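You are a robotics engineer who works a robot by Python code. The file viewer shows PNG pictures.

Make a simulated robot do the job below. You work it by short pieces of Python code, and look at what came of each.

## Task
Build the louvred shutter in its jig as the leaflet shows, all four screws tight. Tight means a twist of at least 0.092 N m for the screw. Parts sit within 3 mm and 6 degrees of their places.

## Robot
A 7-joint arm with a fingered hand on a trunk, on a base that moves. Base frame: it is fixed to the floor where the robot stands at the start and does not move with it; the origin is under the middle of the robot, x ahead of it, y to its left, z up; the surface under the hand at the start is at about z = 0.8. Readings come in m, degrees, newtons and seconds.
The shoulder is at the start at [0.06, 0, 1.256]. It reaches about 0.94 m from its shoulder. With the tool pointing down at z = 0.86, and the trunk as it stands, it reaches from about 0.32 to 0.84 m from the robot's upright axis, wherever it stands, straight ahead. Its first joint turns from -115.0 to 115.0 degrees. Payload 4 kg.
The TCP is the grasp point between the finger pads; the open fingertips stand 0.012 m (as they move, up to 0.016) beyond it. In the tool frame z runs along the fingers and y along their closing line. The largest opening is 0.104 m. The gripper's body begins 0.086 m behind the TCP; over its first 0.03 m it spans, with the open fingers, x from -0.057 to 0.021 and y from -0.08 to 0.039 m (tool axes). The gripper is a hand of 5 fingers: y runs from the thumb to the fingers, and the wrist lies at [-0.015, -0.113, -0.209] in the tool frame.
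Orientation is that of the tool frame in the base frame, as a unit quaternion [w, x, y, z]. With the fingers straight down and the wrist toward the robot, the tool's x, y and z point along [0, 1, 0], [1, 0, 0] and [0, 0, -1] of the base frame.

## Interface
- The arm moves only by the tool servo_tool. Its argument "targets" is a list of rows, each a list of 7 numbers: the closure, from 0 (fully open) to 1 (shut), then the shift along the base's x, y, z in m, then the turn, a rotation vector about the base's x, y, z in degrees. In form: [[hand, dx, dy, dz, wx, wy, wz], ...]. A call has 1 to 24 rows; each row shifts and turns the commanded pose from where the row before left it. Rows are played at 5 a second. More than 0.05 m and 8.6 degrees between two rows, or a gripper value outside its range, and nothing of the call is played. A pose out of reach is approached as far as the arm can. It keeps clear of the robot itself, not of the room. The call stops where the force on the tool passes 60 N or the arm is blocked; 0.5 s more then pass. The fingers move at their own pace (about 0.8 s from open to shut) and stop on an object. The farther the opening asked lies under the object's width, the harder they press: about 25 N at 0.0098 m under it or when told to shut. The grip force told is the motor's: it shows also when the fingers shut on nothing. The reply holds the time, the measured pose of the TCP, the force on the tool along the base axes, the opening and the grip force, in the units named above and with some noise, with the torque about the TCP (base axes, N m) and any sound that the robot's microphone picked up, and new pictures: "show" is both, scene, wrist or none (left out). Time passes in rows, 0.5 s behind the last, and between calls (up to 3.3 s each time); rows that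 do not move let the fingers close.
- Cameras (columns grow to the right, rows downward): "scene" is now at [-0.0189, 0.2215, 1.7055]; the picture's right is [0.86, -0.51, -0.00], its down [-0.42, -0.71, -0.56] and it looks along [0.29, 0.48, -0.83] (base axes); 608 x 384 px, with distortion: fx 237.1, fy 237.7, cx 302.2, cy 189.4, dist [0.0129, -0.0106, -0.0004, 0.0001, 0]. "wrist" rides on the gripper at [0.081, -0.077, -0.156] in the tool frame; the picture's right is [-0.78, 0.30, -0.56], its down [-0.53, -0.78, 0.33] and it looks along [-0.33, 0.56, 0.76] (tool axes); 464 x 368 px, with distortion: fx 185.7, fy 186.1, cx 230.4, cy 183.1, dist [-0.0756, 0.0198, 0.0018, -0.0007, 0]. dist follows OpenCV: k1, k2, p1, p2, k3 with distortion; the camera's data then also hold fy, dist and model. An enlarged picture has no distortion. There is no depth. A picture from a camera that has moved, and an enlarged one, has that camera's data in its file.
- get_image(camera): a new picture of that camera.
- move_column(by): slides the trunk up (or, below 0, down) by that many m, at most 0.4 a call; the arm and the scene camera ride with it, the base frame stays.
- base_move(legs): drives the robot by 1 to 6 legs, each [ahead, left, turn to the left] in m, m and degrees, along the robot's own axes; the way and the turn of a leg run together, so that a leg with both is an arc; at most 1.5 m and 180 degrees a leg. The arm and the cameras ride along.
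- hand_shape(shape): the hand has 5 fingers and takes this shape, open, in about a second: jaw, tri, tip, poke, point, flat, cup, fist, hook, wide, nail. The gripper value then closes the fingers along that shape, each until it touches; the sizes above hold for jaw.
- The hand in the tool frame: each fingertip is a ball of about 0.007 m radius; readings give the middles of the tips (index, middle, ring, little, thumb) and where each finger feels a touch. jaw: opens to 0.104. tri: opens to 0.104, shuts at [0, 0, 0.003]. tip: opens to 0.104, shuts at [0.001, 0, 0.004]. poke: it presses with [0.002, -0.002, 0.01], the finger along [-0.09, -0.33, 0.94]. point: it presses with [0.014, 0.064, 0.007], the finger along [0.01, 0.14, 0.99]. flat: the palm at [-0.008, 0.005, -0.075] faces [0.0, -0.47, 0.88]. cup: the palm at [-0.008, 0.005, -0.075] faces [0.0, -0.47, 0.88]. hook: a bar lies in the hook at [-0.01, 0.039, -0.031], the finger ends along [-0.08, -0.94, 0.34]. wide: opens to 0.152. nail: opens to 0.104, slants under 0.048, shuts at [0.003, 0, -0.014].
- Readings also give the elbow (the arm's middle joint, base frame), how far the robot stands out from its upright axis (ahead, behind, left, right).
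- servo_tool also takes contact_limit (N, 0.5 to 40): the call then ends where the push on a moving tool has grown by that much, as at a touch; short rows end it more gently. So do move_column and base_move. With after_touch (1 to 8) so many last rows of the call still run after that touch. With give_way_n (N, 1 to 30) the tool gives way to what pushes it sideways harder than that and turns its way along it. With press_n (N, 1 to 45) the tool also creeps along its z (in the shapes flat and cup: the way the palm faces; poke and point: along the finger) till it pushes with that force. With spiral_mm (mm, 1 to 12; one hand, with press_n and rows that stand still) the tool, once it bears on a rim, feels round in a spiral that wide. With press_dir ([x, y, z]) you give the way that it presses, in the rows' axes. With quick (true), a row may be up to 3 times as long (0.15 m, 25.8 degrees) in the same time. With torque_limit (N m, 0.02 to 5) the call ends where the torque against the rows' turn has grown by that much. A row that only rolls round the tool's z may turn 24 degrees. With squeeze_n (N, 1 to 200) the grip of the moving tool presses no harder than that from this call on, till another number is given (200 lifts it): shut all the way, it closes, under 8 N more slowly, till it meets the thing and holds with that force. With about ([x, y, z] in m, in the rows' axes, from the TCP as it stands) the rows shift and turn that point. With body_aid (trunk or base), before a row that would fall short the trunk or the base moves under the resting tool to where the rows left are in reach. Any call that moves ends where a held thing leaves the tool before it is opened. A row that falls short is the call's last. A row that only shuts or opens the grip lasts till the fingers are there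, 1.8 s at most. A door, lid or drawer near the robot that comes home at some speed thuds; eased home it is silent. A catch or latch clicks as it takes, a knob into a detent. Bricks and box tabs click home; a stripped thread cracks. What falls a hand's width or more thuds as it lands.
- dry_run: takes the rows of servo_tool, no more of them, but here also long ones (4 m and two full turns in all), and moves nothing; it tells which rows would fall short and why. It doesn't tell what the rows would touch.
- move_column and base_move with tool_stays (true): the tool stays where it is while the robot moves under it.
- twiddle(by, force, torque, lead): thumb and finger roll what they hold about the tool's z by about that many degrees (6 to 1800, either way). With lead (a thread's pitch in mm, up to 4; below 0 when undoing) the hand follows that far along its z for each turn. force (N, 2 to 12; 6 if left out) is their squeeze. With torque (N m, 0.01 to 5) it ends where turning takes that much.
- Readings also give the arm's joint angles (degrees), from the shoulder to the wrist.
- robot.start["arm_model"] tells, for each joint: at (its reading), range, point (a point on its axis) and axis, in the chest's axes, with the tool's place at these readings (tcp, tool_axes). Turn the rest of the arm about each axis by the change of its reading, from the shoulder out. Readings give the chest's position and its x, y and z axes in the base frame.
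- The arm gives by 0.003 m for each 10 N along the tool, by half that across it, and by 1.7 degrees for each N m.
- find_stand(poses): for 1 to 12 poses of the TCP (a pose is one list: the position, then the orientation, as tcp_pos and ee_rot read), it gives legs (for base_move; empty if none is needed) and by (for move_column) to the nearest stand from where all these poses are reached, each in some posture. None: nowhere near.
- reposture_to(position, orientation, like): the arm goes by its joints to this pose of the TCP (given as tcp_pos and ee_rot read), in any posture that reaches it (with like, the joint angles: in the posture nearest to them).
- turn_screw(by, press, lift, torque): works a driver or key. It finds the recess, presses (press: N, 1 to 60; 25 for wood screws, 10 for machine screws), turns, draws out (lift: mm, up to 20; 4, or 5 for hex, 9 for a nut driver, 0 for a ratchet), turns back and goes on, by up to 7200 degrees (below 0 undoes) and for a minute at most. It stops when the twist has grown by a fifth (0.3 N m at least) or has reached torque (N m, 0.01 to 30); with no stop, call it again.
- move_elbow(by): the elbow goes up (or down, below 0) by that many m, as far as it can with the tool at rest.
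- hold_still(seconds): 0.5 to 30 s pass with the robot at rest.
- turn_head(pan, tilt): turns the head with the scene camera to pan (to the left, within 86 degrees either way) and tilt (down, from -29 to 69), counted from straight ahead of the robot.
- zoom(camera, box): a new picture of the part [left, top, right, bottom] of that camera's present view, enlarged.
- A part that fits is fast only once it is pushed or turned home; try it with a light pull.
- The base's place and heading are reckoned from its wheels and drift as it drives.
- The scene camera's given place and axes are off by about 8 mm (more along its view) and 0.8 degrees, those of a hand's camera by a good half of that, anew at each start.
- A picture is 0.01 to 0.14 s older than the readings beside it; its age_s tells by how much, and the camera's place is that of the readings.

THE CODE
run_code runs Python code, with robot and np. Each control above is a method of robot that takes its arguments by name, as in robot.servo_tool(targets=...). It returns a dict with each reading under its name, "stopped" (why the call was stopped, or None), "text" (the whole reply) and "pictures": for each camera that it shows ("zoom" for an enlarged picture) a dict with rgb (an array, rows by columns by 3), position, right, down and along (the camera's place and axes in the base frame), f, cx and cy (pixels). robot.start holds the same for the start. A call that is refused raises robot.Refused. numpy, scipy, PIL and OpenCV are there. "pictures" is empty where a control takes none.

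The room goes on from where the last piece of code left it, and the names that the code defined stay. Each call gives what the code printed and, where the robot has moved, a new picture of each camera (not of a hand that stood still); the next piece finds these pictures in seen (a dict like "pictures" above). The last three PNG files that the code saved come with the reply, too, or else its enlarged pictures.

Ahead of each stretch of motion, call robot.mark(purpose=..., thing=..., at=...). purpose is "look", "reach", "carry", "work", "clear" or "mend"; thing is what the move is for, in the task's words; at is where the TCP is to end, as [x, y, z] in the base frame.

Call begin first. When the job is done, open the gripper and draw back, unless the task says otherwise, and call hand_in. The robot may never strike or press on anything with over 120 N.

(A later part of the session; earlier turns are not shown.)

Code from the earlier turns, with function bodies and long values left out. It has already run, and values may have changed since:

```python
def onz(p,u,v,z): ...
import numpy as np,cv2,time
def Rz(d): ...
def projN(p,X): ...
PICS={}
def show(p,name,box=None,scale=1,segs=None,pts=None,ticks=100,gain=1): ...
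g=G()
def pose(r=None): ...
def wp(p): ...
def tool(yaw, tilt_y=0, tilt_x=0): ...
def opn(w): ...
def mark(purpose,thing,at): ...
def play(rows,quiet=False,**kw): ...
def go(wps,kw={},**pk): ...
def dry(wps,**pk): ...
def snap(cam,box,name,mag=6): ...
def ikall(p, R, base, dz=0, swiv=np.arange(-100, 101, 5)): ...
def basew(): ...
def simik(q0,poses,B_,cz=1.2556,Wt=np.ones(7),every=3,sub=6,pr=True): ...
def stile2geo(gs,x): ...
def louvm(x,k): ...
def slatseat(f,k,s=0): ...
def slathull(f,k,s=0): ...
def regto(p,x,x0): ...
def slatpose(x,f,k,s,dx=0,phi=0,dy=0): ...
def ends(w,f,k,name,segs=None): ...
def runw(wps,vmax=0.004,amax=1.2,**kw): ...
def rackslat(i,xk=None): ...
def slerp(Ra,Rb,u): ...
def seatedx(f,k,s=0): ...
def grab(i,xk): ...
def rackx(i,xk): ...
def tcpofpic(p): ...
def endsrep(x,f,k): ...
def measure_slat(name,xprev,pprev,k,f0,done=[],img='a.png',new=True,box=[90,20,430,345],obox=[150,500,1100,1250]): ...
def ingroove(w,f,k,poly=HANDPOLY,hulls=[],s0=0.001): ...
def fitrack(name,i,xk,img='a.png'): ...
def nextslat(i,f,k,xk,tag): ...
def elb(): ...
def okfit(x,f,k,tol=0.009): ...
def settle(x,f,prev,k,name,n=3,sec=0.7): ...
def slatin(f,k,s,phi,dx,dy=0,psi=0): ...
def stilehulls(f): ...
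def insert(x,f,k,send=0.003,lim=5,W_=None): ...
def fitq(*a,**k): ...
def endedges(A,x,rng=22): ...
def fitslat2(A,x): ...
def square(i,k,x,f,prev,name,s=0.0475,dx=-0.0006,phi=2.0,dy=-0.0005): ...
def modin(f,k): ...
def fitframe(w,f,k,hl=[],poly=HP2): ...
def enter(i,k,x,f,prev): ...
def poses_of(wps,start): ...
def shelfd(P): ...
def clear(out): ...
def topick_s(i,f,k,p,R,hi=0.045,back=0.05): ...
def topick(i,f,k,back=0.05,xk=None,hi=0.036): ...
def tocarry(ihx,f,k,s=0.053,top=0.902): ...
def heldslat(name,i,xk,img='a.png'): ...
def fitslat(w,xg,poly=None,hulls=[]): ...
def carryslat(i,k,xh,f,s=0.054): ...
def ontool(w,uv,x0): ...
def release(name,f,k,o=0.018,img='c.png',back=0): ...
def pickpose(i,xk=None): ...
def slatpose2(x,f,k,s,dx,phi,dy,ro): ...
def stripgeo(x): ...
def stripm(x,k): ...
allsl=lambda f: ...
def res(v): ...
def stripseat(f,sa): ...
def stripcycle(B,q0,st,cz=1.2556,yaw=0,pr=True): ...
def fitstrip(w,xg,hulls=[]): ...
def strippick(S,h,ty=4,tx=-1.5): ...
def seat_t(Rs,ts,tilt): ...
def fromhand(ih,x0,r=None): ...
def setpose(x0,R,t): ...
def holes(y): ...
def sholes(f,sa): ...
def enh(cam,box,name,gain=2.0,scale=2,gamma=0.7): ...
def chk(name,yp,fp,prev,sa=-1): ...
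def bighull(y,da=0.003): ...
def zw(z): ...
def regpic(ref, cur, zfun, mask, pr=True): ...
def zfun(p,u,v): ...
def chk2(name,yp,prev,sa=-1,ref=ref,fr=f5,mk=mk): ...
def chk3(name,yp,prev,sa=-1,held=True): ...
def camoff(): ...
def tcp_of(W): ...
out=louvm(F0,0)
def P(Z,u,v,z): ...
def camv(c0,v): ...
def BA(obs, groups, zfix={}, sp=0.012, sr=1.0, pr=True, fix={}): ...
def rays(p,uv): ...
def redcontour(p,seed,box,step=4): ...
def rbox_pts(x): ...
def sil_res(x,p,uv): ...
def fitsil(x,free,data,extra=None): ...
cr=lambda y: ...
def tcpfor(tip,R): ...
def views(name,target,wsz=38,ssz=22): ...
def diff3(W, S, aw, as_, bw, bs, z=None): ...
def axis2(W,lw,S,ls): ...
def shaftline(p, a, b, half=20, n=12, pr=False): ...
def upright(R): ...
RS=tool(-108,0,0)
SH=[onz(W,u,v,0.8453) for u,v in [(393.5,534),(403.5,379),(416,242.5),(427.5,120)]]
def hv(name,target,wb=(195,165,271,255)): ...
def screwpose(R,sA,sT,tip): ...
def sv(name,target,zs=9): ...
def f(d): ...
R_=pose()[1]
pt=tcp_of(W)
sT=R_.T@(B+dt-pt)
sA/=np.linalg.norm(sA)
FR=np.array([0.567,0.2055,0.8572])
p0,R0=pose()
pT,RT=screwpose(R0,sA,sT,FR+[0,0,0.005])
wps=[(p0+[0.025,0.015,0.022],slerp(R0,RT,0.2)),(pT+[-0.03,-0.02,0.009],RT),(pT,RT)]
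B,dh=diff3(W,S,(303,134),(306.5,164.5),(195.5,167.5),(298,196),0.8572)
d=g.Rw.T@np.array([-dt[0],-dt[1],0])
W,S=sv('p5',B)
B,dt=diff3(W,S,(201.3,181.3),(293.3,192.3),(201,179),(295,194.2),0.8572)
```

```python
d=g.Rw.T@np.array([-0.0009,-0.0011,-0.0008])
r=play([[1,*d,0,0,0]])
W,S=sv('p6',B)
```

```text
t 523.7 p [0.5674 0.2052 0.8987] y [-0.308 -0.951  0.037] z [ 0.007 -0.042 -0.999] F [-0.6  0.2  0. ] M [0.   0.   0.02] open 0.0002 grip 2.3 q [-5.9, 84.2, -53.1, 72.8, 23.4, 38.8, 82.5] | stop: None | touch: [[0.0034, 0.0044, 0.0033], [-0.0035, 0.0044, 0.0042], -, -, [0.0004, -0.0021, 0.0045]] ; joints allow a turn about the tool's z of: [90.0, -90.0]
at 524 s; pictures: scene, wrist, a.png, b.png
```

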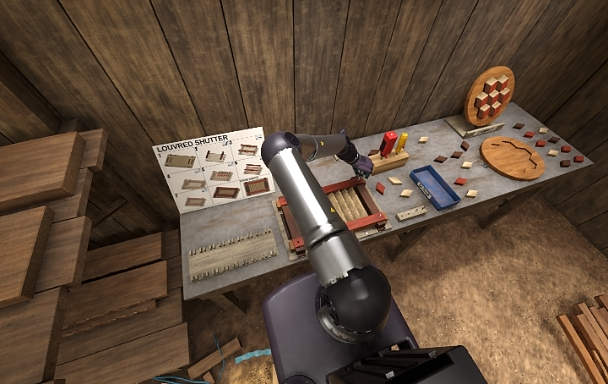

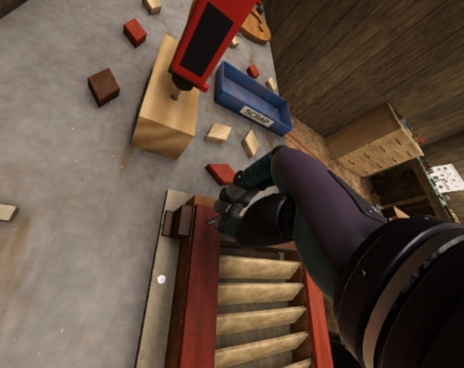

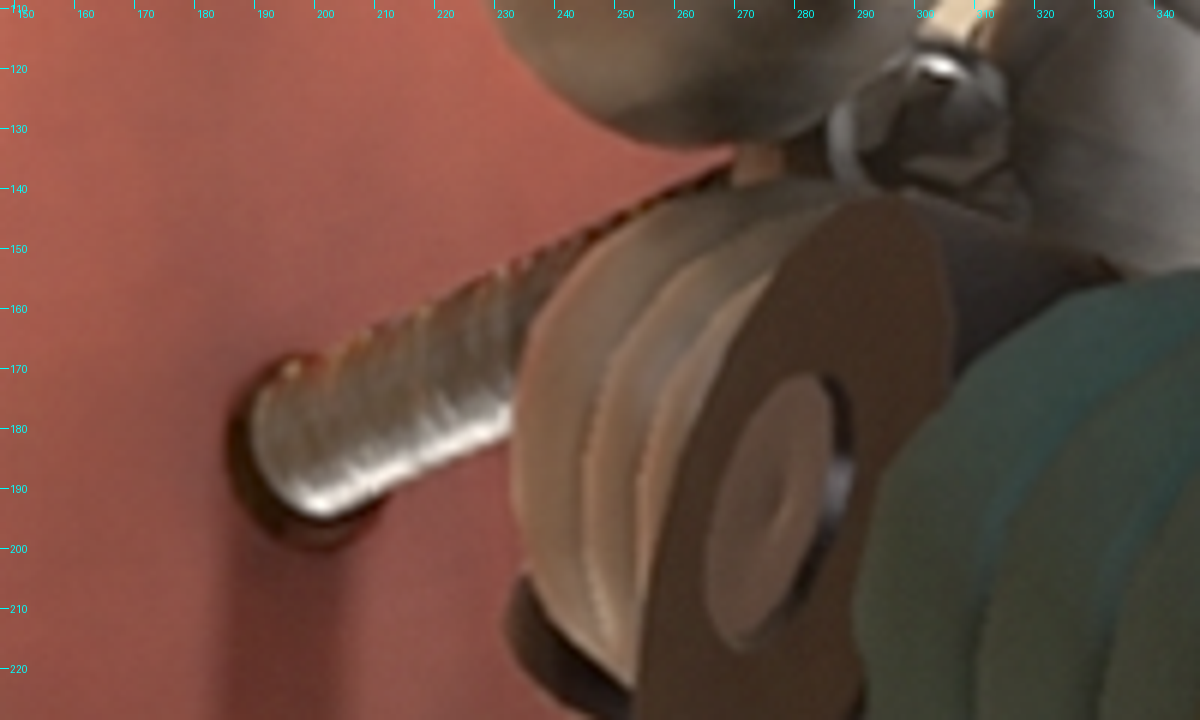

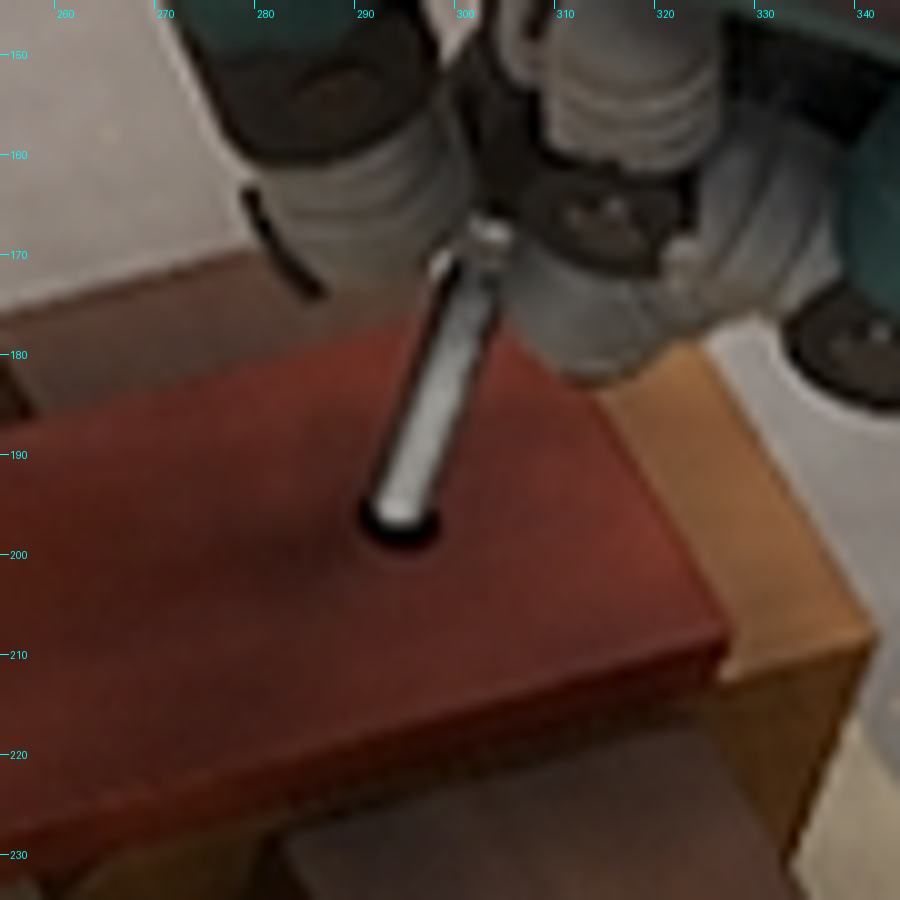

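```python
ds=[np.array([0,0,-0.002]),np.array([0,0,-0.002]),np.array([0.0004,0,-0.002]),np.array([0.0003,0,-0.002]),np.array([0,0,-0.002]),np.array([0,0,-0.002])]
r=play([[1,*(g.Rw.T@x),0,0,0] for x in ds],contact_limit=1.5)
W,S=sv('p7',B)
```

```text
t 525.3 p [0.5674 0.2042 0.8867] y [-0.308 -0.951  0.037] z [ 0.007 -0.042 -0.999] F [-0.9 -0.6  0.7] M [-0.02  0.01  0.03] open 0.0002 grip 2.6 q [-5.5, 85.7, -52.8, 71.7, 23.6, 38.5, 83.3] | stop: None | touch: [[0.0038, 0.0047, 0.0047], [-0.004, 0.0047, 0.0039], -, -, [-0.0002, -0.001, 0.0043]] ; joints allow a turn about the tool's z of: [80.0, -90.0]
at 525 s; pictures: scene, wrist, a.png, b.png
```

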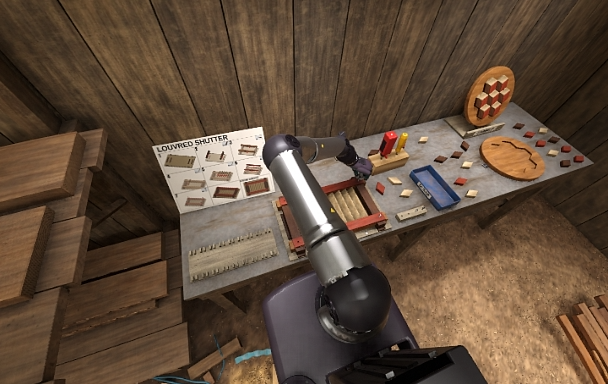

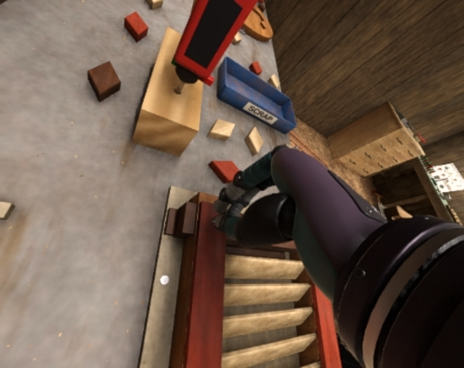

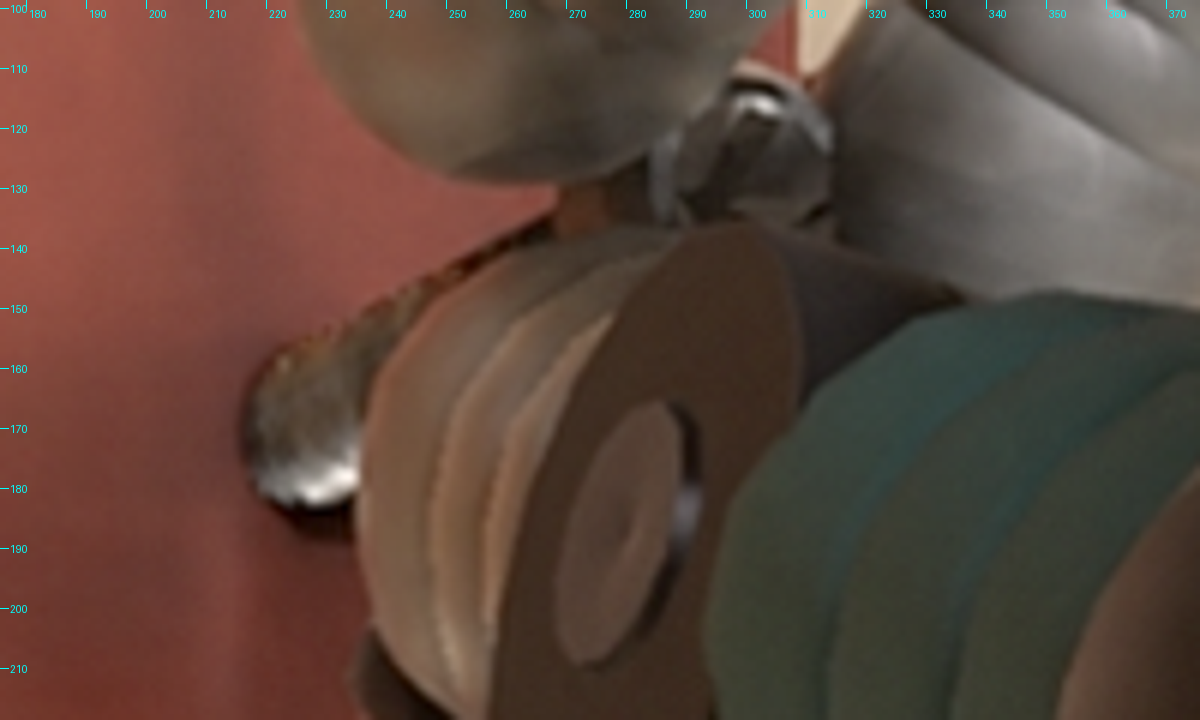

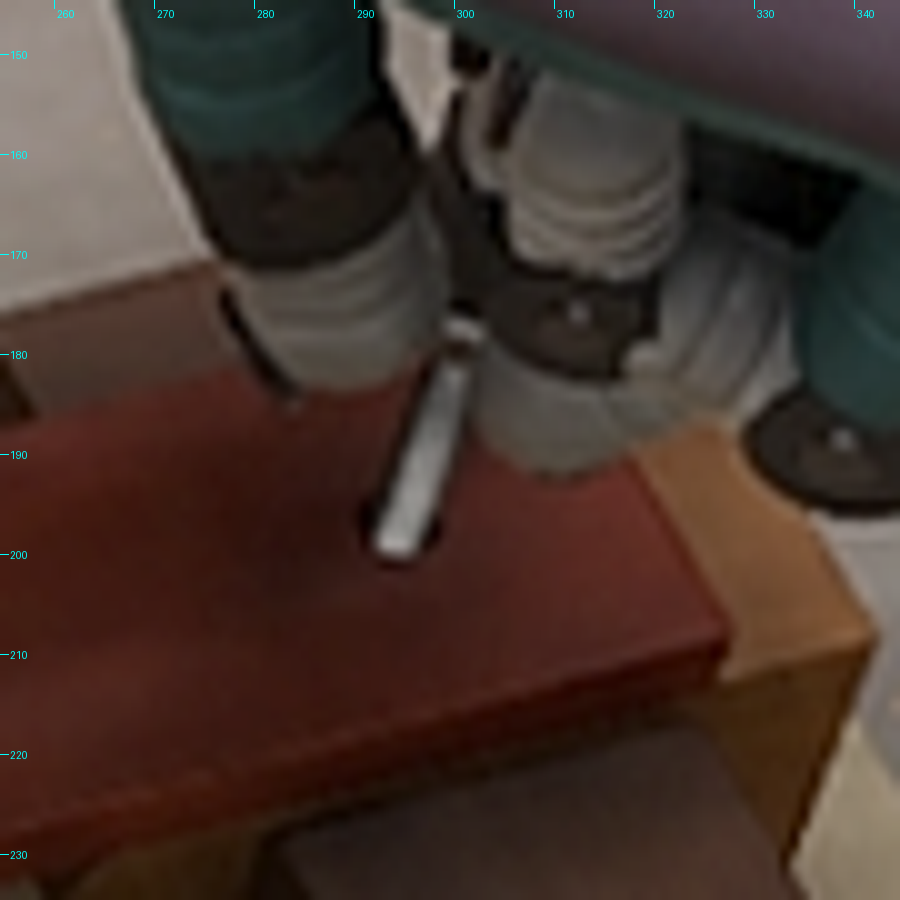

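```python
r=play([[1,0,0,-0.004,0,0,0]]*3,contact_limit=1.5)
mark('clear','screw',pose()[0]+[0,0,0.03])
g.grip=opn(0.016)
r=play([[g.grip,0,0,0,0,0,0]])
W,S=sv('p8',B)
show(W,'a.png',scale=2.2,gain=1.5,ticks=20)
```

```text
t 526.6 p [0.5679 0.2052 0.8747] y [-0.308 -0.951  0.037] z [ 0.007 -0.042 -0.999] F [-0.1 -1.2  0.1] M [0.02 0.01 0.02] open 0.0002 grip 2.9 q [-5.3, 87.2, -52.4, 70.7, 23.9, 38.0, 84.2] | stop: None | touch: [[0.0043, 0.005, 0.0055], [-0.0044, 0.0049, 0.0035], -, -, [0.0, -0.001, 0.0038]] ; joints allow a turn about the tool's z of: [80.0, -90.0]
t 527.7 p [0.5676 0.2048 0.875 ] y [-0.308 -0.951  0.037] z [ 0.007 -0.042 -0.999] F [-0.1  0.2  0.6] M [-0.01 -0.    0.02] open 0.0176 grip 0.1 q [-5.3, 87.2, -52.5, 70.7, 23.8, 38.0, 84.1] | stop: None | mean force: [-0.28, -0.21, -0.27] ; joints allow a turn about the tool's z of: [80.0, -90.0]
at 528 s; pictures: scene, wrist, b.png, a.png
```

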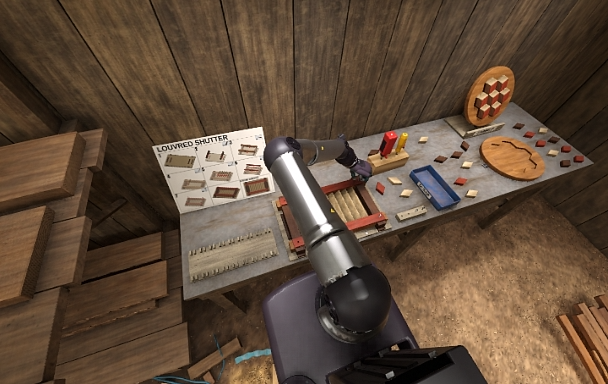

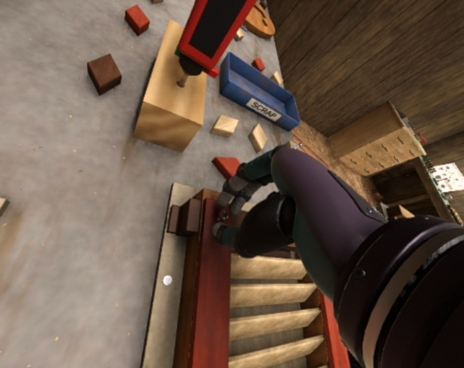

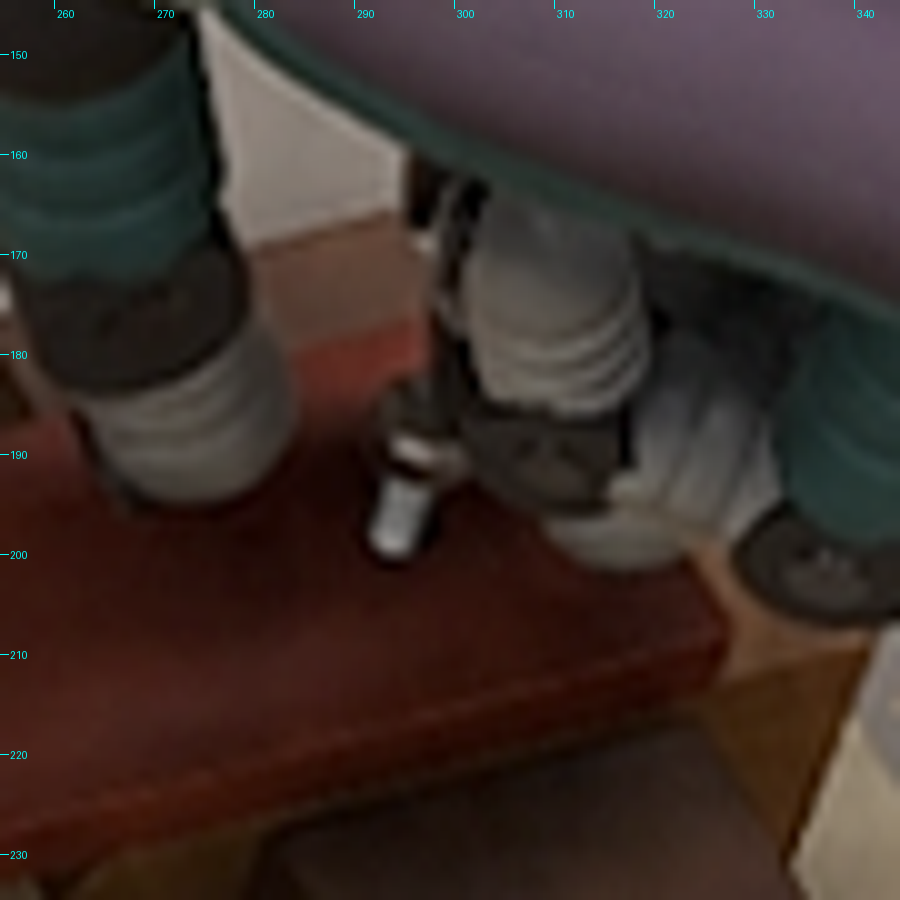

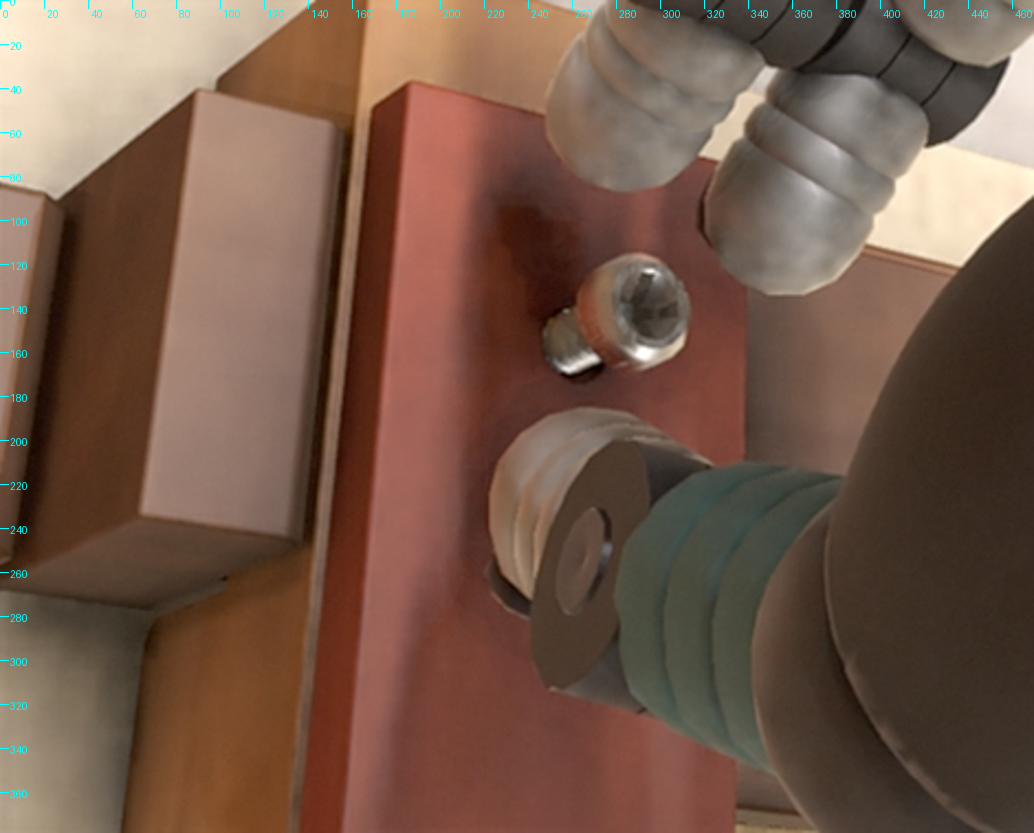

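```python
p0,R0=pose();q0=np.array(g.last['joint angles'])
AM=robot.start['arm_model'];print(AM.keys() if isinstance(AM,dict) else type(AM))
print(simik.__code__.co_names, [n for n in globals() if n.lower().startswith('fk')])
def segd(a,b,c,d):
    t=np.linspace(0,1,60)[:,None];P1=a+(b-a)*t;P2=c+(d-c)*t
    return np.linalg.norm(P1[:,None]-P2[None],axis=2).min()
cam=np.array([0.044,0.666,1.71]);sh=np.array([0.085,0.543,1.257])
for nm,h in [('FL',(0.569,0.557)),('NL',(0.374,0.559))]:
    for yaw in (-108,-85,-60,-30,0,30):
        R1=tool(yaw,0,0);p1=np.array([*h,0.9])
        wps=[(np.array([0.355,0.03,0.88]),RS),(p1,R1)]
        out=simik(q0,poses_of(wps,(p0,R0)),basew(),pr=False)
        q=np.array(out[-1] if isinstance(out,list) else out)
        o,D=ikall(p1,R1,basew(),0)
        k=min(o,key=lambda x:np.abs(np.array(x[2])-q).sum()) if q.shape==(7,) else None
        if k is None: print(type(out),np.shape(out));break
        E=np.array(k[3]);Wr=p1+R1@[-0.015,-0.113,-0.209];hp=np.array([*h,0.86])
        print(nm,yaw,q.round(),'sw',k[0],'E',E.round(2),'clear up %.2f fore %.2f hand %.2f'%(segd(cam,hp,sh,E),segd(cam,hp,E,Wr),segd(cam,hp,Wr,p1+R1@[-0.015,-0.02,-0.09])))
```

```text
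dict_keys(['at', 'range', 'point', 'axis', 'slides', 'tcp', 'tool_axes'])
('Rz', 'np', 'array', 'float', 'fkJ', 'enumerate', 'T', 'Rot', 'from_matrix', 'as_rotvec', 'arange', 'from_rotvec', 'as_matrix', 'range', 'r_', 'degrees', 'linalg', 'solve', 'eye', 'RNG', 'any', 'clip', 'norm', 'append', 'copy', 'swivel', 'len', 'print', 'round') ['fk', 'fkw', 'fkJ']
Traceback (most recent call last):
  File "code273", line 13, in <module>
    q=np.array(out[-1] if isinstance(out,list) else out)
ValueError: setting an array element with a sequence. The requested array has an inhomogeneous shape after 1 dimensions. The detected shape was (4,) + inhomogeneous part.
at 528 s; pictures: none, as the robot has not moved
```

```python
print(out[-1])
def lastq(out):
    for x in out[-1]:
        if np.shape(x)==(7,): return np.array(x)
for nm,h in [('FL',(0.569,0.557)),('NL',(0.374,0.559))]:
    for yaw in (-108,-85,-60,-30,0,30):
        R1=tool(yaw,0,0);p1=np.array([*h,0.9])
        wps=[(np.array([0.355,0.03,0.88]),RS),(p1,R1)]
        q=lastq(simik(q0,poses_of(wps,(p0,R0)),basew(),pr=False))
        o,D=ikall(p1,R1,basew(),0)
        k=min(o,key=lambda x:np.abs(np.array(x[2])-q).sum())
        E=np.array(k[3]);Wr=p1+R1@[-0.015,-0.113,-0.209];hp=np.array([*h,0.86])
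        print(nm,yaw,q.round(),'sw',k[0],'E',E.round(2),'clear up %.2f fore %.2f hand %.2f'%(segd(cam,hp,sh,E),segd(cam,hp,E,Wr),segd(cam,hp,Wr,p1+R1@[-0.015,-0.02,-0.09])))
```

```text
(array([-45.0666,  81.6788, -52.1109,  78.1562,  27.2109,  59.7604, 108.2155]), np.float64(-54.16081467528516), np.float64(0.009390775581188551), array([[0.0826, 0.5417, 1.1558],
       [0.0825, 0.5415, 1.2558],
       [0.1556, 0.6152, 1.271 ],
       [0.3262, 0.7874, 1.3069],
       [0.4106, 0.7497, 1.2436],
       [0.5898, 0.6696, 1.1092],
       [0.5768, 0.6295, 1.0533]]))
FL -108 [-45.  82. -52.  78.  27.  60. 108.] sw -55 E [0.33 0.79 1.3 ] clear up 0.10 fore 0.16 hand 0.06
FL -85 [-50.  79. -51.  89.  26.  41.  91.] sw -55 E [0.3  0.81 1.32] clear up 0.11 fore 0.14 hand 0.05
FL -60 [-50.  74. -47.  99.  25.  18.  69.] sw -45 E [0.3  0.79 1.36] clear up 0.09 fore 0.10 hand 0.05
FL -30 [-35.  63. -31. 108.  14. -10.  42.] sw -30 E [0.34 0.72 1.41] clear up 0.04 fore 0.04 hand 0.04
FL 0 [-13.  58. -15. 110. -16. -25.  26.] sw -15 E [0.37 0.62 1.44] clear up 0.03 fore 0.06 hand 0.06
FL 30 [  7.  58.  -1. 105. -60. -26.  26.] sw 0 E [0.38 0.5  1.44] clear up 0.10 fore 0.11 hand 0.07
NL -108 [-65.  73. -47. 116.  36.  40. 106.] sw -50 E [0.22 0.85 1.36] clear up 0.08 fore 0.14 hand 0.04
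NL -85 [-70.  72. -46. 124.  40.  24.  87.] sw -50 E [0.19 0.86 1.36] clear up 0.09 fore 0.11 hand 0.03
NL -60 [-65.  67. -36. 132.  48.  -3.  57.] sw -40 E [0.22 0.83 1.39] clear up 0.07 fore 0.06 hand 0.03
NL -30 [-37.  60. -16. 139.  29. -41.  35.] sw -15 E [0.33 0.71 1.44] clear up 0.00 fore 0.01 hand 0.00
NL 0 [-17.  60. -13. 142.  -4. -58.  17.] sw -15 E [0.37 0.63 1.43] clear up 0.04 fore 0.04 hand 0.04
NL 30 [ -3.  59. -15. 137. -38. -57.   2.] sw -15 E [0.38 0.55 1.44] clear up 0.07 fore 0.10 hand 0.05
at 528 s; pictures: none, as the robot has not moved
```

```python
snap('scene',[140,115,290,260],'lf',3);Sl=wp(PICS['lf'])
show(Sl,'c.png',scale=1.8,gain=1.1,ticks=50)
p0,R0=pose()
pH=np.array([0.3554,0.0305,0.863])
mark('reach','screw',[0.355,0.03,0.846])
wps=[(p0+[0,0,0.014],R0),(p0+[-0.03,-0.025,0.024],slerp(R0,RS,0.3)),(pH+[0.02,0.015,0.018],RS),(pH,RS)]
r=go(wps,vmax=0.036,blend=0.008,ease=2)
W,S=hv('q1',SH[2])
show(W,'a.png',scale=2,gain=1.2,ticks=20)
```

```text
t 530.4 p [0.357  0.0297 0.8628] y [-0.308 -0.951  0.004] z [-0.003 -0.003 -1.   ] F [ 0.2 -0.2  0.9] M [ 0.02 -0.01 -0.04] open 0.0165 grip 0.0 q [26.7, 79.4, -40.8, 82.6, 20.6, 11.4, 56.2] | stop: None | joints allow a turn about the tool's z of: [110.0, -70.0]
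at 530 s; pictures: scene, wrist, c.png, a.png
```

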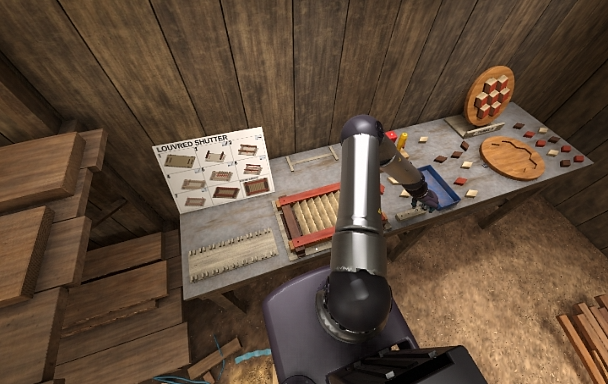

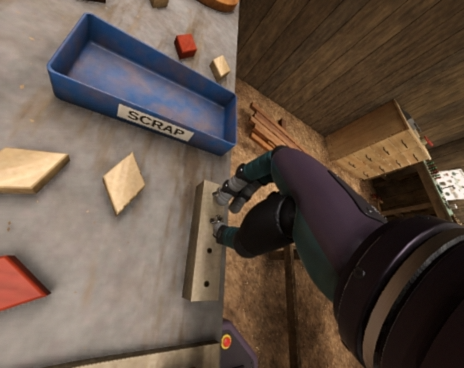

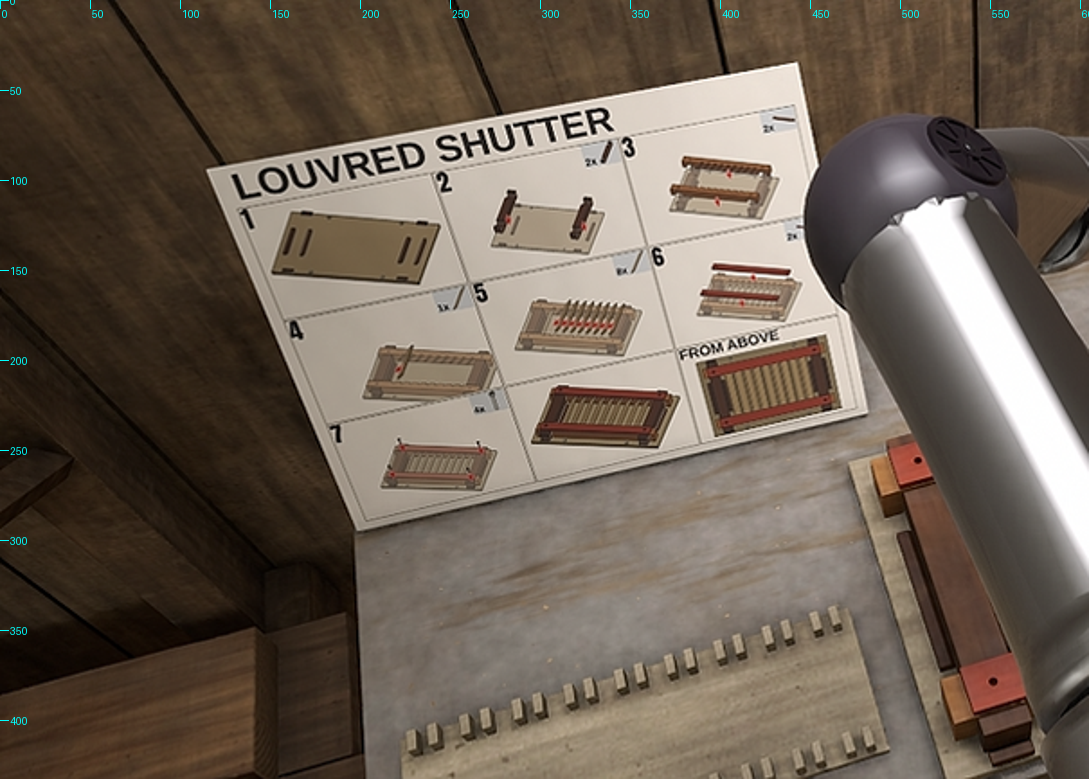

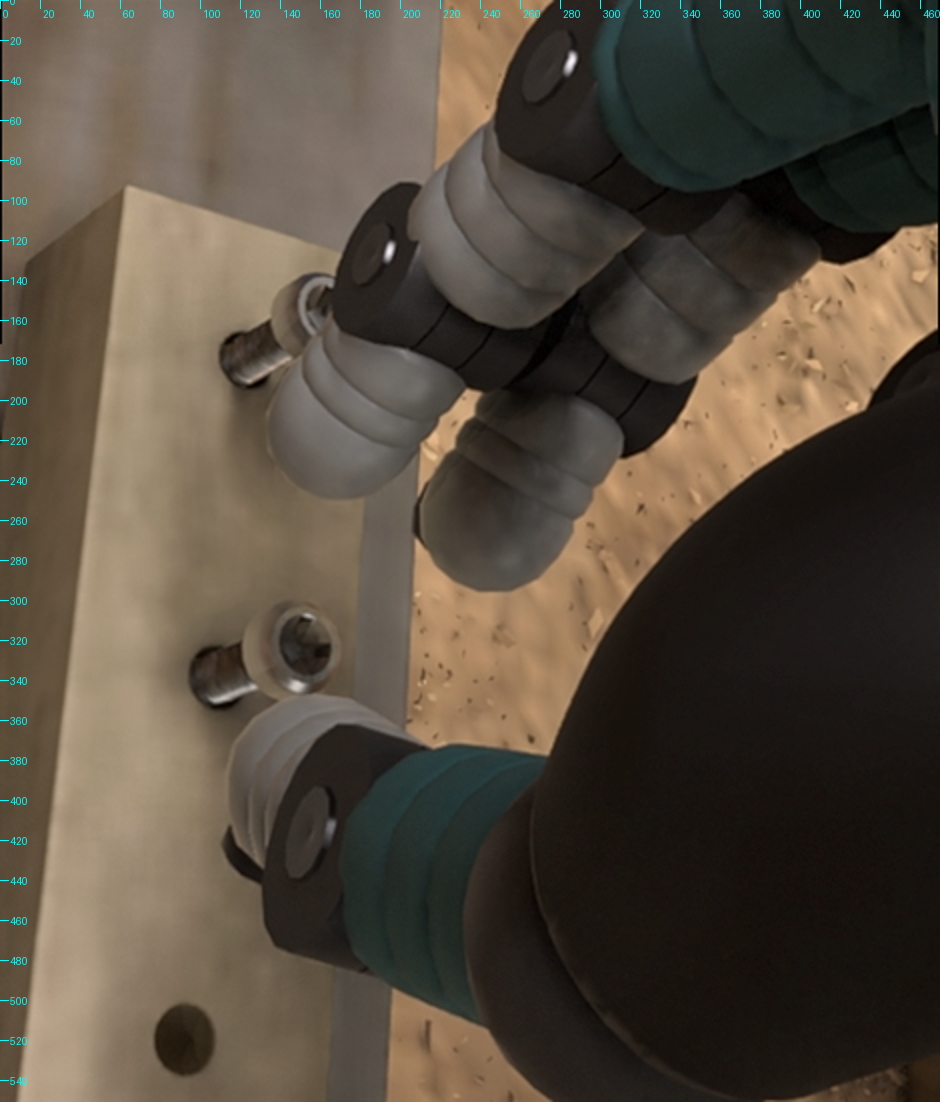

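```python
br=onz(Sl,482,230,0.803);print('leaflet BR',br,[onz(Sl,443,35,z).round(3).tolist() for z in (0.95,1.0,1.05,1.1)],'FL',onz(Sl,510,256,0.8572),'NL',onz(Sl,551.5,378.5,0.8572))
def pickscrew(W,uv,name,k):
    hd=onz(W,*uv,0.8453);pt=tcp_of(W);R_=pose()[1]
    print(R_.T@(hd-pt))
    d=(hd-R_@np.array([-0.0005,0.0012,0.0005]))-pt
    dxy=np.array([d[0],d[1],0]);dz=np.array([0,0,d[2]])
    ds=[dxy*0.6+dz*0.25,dxy*0.4+dz*0.35,dz*0.28,dz*0.12]
    r=play([[g.grip,*(g.Rw.T@x),0,0,0] for x in ds])
    g.grip=1
    r=play([[1,0,0,0,0,0,0]],squeeze_n=2.5)
    n=sum(t is not None for t in r.get('touch',[]));print('contacts',n)
    return n
if pickscrew(W,(154,322.5),'q2',2)==3:
    mark('carry','screw',[0.569,0.557,0.885])
    r=play([[1,0,0,z,0,0,0] for z in (0.003,0.006,0.008,0.008,0.006,0.003)])
    W,S=hv('q3',SH[2]+[0,0,0.012])
    show(W,'a.png',box=[30,260,230,400],scale=6,gain=1.3,ticks=10);show(S,'b.png',box=[260,160,330,235],scale=12,gain=1.2,ticks=10)
```

```text
leaflet BR [0.6685 0.5752 0.803 ] [[0.951, 0.544, 0.95], [0.891, 0.552, 1.0], [0.832, 0.56, 1.05], [0.772, 0.568, 1.1]] FL [0.5748 0.5559 0.8572] NL [0.3819 0.5614 0.8572]
[-0.0027  0.0015  0.0179]
t 531.6 p [0.3538 0.0283 0.8454] y [-0.306 -0.952  0.006] z [-0.004 -0.005 -1.   ] F [0.2 0.7 0.2] M [-0.01 -0.03  0.  ] open 0.0165 grip 0.0 q [27.2, 81.8, -40.4, 81.4, 21.1, 10.4, 56.8] | stop: None | joints allow a turn about the tool's z of: [100.0, -70.0]
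t 532.9 p [0.3536 0.0284 0.8452] y [-0.31  -0.951  0.006] z [-0.006 -0.004 -1.   ] F [ 0.5  0.4 -0.5] M [-0.   -0.01  0.01] open 0.0012 grip 2.0 q [27.2, 81.8, -40.4, 81.4, 21.2, 10.4, 56.8] | stop: None | mean force: [-0.16, -0.13, 0.33] ; touch: [[0.0034, 0.0037, 0.0049], [-0.0032, 0.0048, 0.0046], -, -, [-0.0009, -0.0019, 0.0025]] ; joints allow a turn about the tool's z of: [100.0, -70.0]
contacts 3
t 534.5 p [0.3531 0.0291 0.8776] y [-0.308 -0.951  0.004] z [-0.003 -0.003 -1.   ] F [-0.1  0.3  1.6] M [0.02 0.   0.  ] open 0.002 grip 2.9 q [26.8, 77.0, -40.8, 84.4, 20.2, 11.5, 55.1] | stop: None | touch: [[0.0033, 0.0033, 0.0045], [-0.0054, 0.0041, 0.0041], -, -, [-0.0011, -0.0022, 0.0033]] ; joints allow a turn about the tool's z of: [110.0, -70.0]
at 535 s; pictures: scene, wrist, a.png, b.png
```

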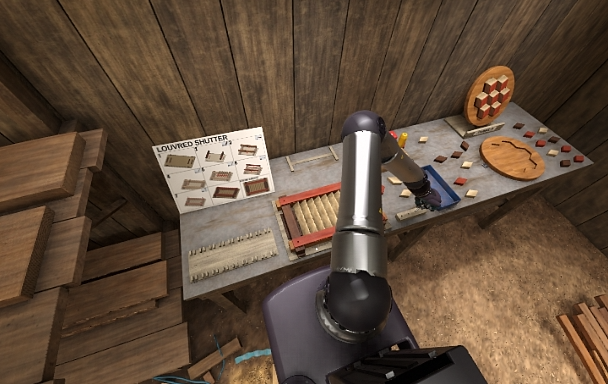

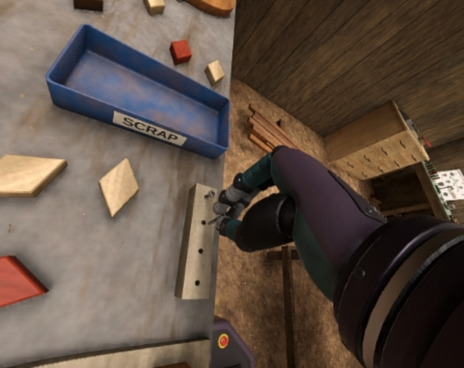

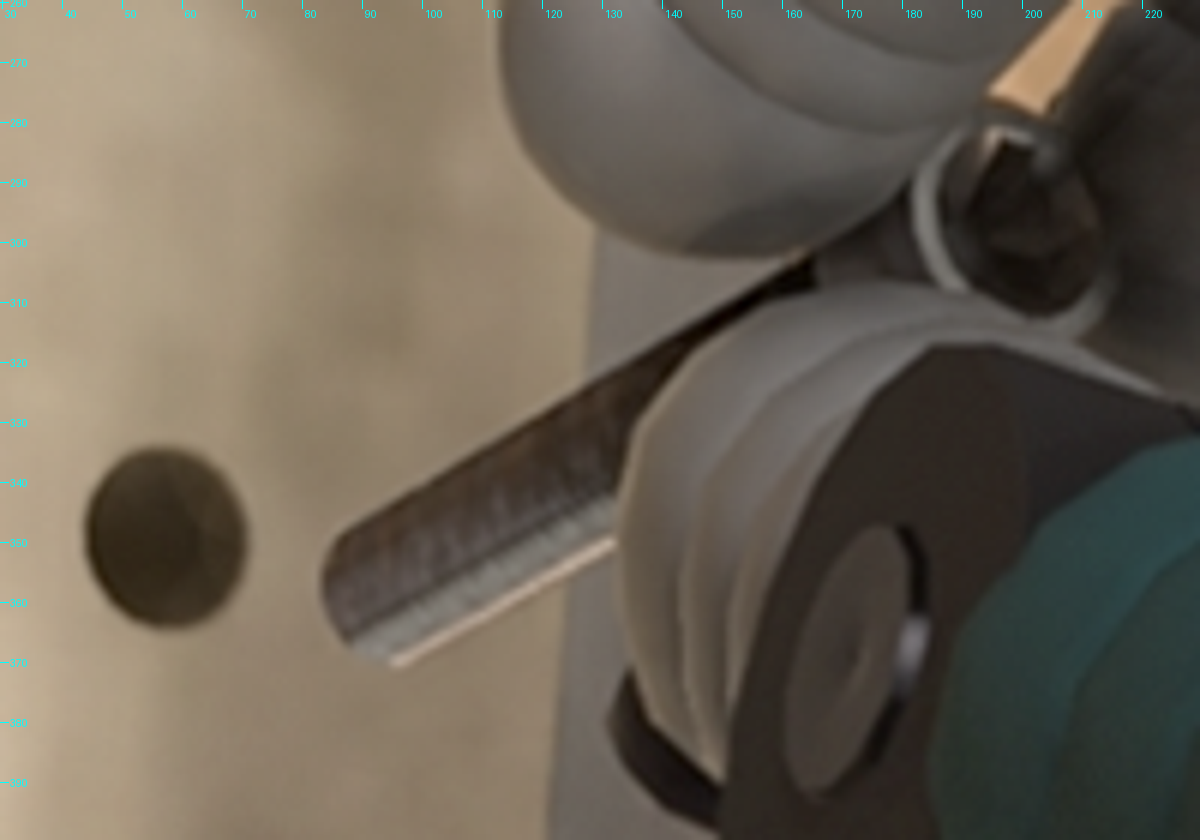

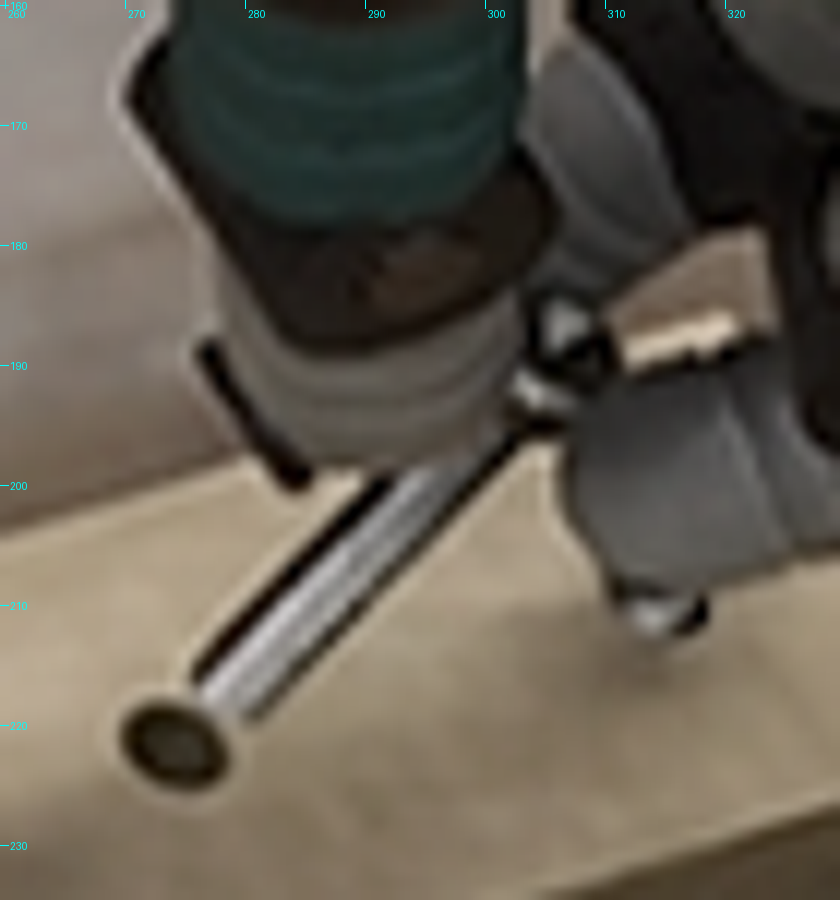

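```python
B,dt=diff3(W,S,(95,357.5),(278.6,217),(57.3,349.3),(274.2,221.6),0.829)
B,dh=diff3(W,S,(198.5,297),(307.3,187.7),(57.3,349.3),(274.2,221.6),0.829)
R_=pose()[1];pt=tcp_of(W)
sT=R_.T@(B+dt-pt);sA=R_.T@(dt-dh);print(sT,sA,np.linalg.norm(sA));sA/=np.linalg.norm(sA)
FL=np.array([0.5695,0.5565,0.8572])
p0,R0=pose()
sA2=sA*0.75+0.25*np.array([0,0,1]);sA2/=np.linalg.norm(sA2)
pT,RT=screwpose(R0,sA2,sT,FL+[0,0,0.007])
wps=[(p0+[0.02,0.025,0.03],slerp(R0,RT,0.1)),(np.array([0.46,0.25,0.92]),slerp(R0,RT,0.5)),(pT+[-0.012,-0.035,0.009],RT),(pT,RT)]
dry(wps)
r=go(wps,vmax=0.034,blend=0.015,ease=3)
W,S=sv('q4',FL)
```

```text
target [0.3541 0.0288 0.829 ] d mm [-2.4  3.5 12.5] res [-0.1  0.1  0.6 -0.1]
target [0.3541 0.0288 0.829 ] d mm [-2.6 -1.  49.6] res [ 0.1 -0.1 -0.5  0.1]
[-0.0016 -0.0024  0.0367] [-0.0011 -0.0045  0.037 ] 0.037297841631221545
16 every row is in reach
fingertips at the last pose, as now bent (base frame): [[0.293, 0.743, 0.898], [0.276, 0.737, 0.898], [0.256, 0.754, 0.96], [0.245, 0.754, 0.966], [0.282, 0.755, 0.899]]
t 539.7 p [0.5695 0.5591 0.9007] y [-0.307 -0.947  0.091] z [-0.007 -0.094 -0.996] F [-0.2  0.2 -0.6] M [ 0.   -0.02  0.01] open 0.002 grip 2.2 q [-48.2, 84.7, -54.5, 77.1, 26.1, 62.4, 111.7] | stop: None | touch: [[0.0027, 0.0034, 0.0038], [-0.0034, 0.0052, 0.0039], -, -, [-0.0006, -0.0019, 0.0036]] ; joints allow a turn about the tool's z of: [90.0, -360.0]
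at 540 s; pictures: scene, wrist, a.png, b.png
```

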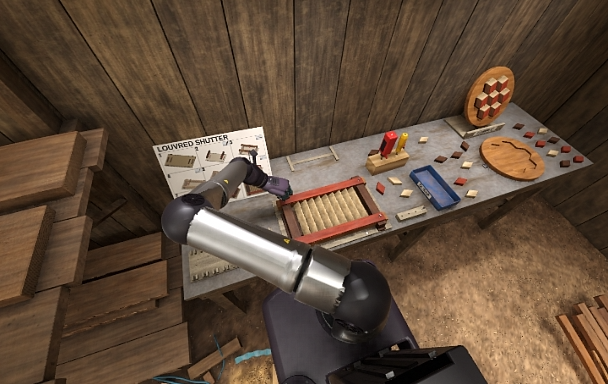

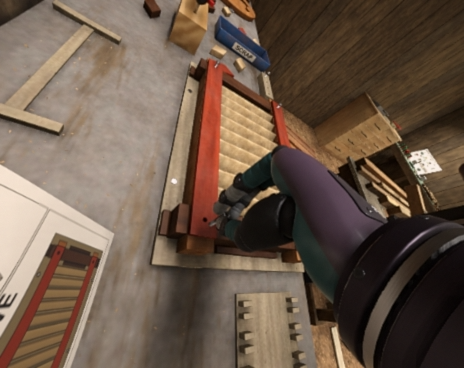

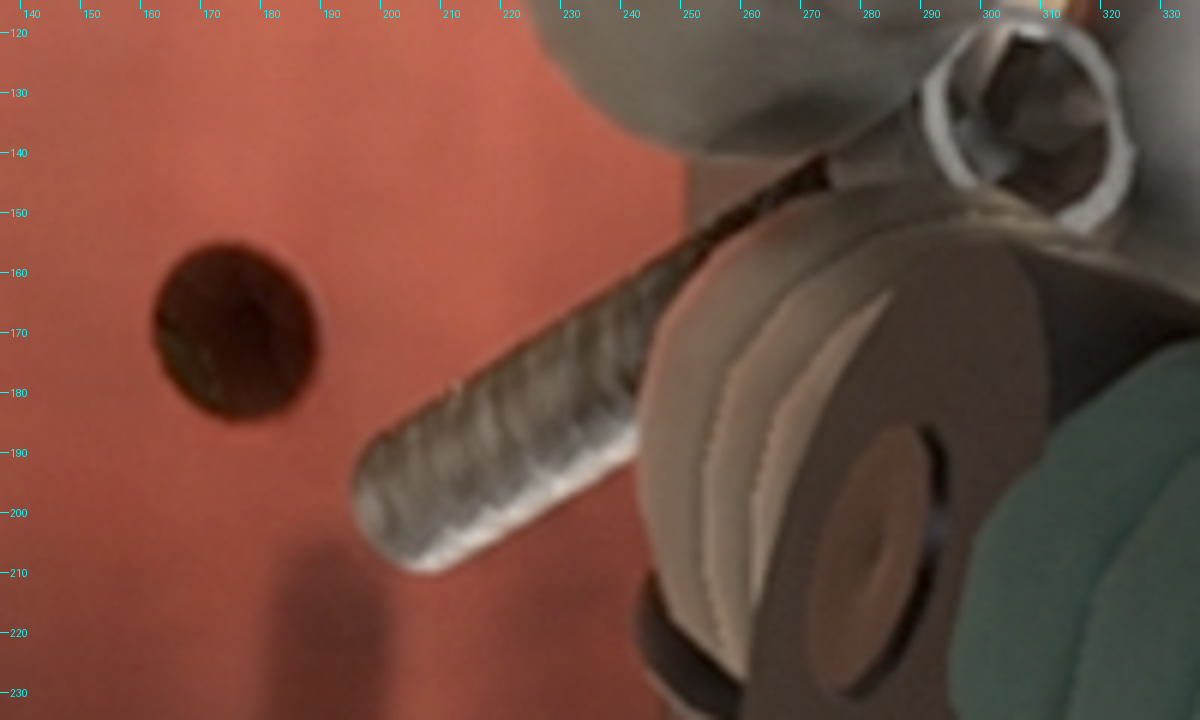

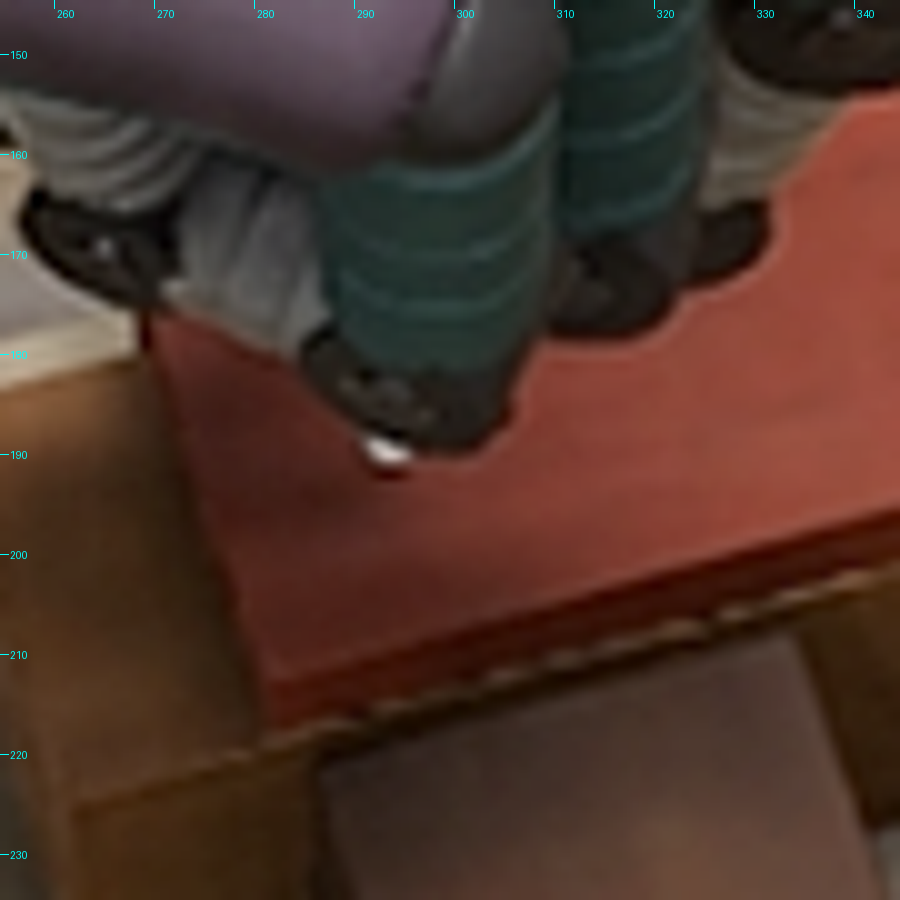

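```python
Bh=onz(W,176,170,0.8572)
cs=onz(S,280.8,212.5,0.8572);hs=projN(S,(cs+Rz(-0.45)@np.array([0.01755,-0.020,0]))[None])[0];print(hs)
B,dt=diff3(W,S,(207,197),(293.7,188.8),(176,170),tuple(hs),0.8572)
print('by in-hand',tcp_of(W)+pose()[1]@sT-Bh)
```

```text
[300.8648 184.4381]
target [0.5723 0.5538 0.8572] d mm [-4.8  6.2  5. ] res [ 0.   0.1  0.4 -0.2]
by in-hand [-0.0035  0.0057  0.0071]
at 540 s; pictures: none, as the robot has not moved
```

```python
d=g.Rw.T@np.array([0.0044,-0.006,-0.003])
r=play([[1,*(d*k),0,0,0] for k in (0.4,0.4,0.2)])
W,S=sv('q5',Bh)
```

```text
t 540.6 p [0.5749 0.5522 0.9003] y [-0.307 -0.947  0.091] z [-0.007 -0.094 -0.996] F [ 0.2  0.1 -0.2] M [ 0.04  0.01 -0.01] open 0.002 grip 2.5 q [-47.1, 85.1, -54.5, 76.4, 26.0, 62.2, 111.3] | stop: None | touch: [[0.0025, 0.0023, 0.0039], [-0.004, 0.0049, 0.0042], -, -, [-0.0008, -0.0018, 0.0026]] ; joints allow a turn about the tool's z of: [90.0, -360.0]
at 541 s; pictures: scene, wrist, a.png, b.png
```

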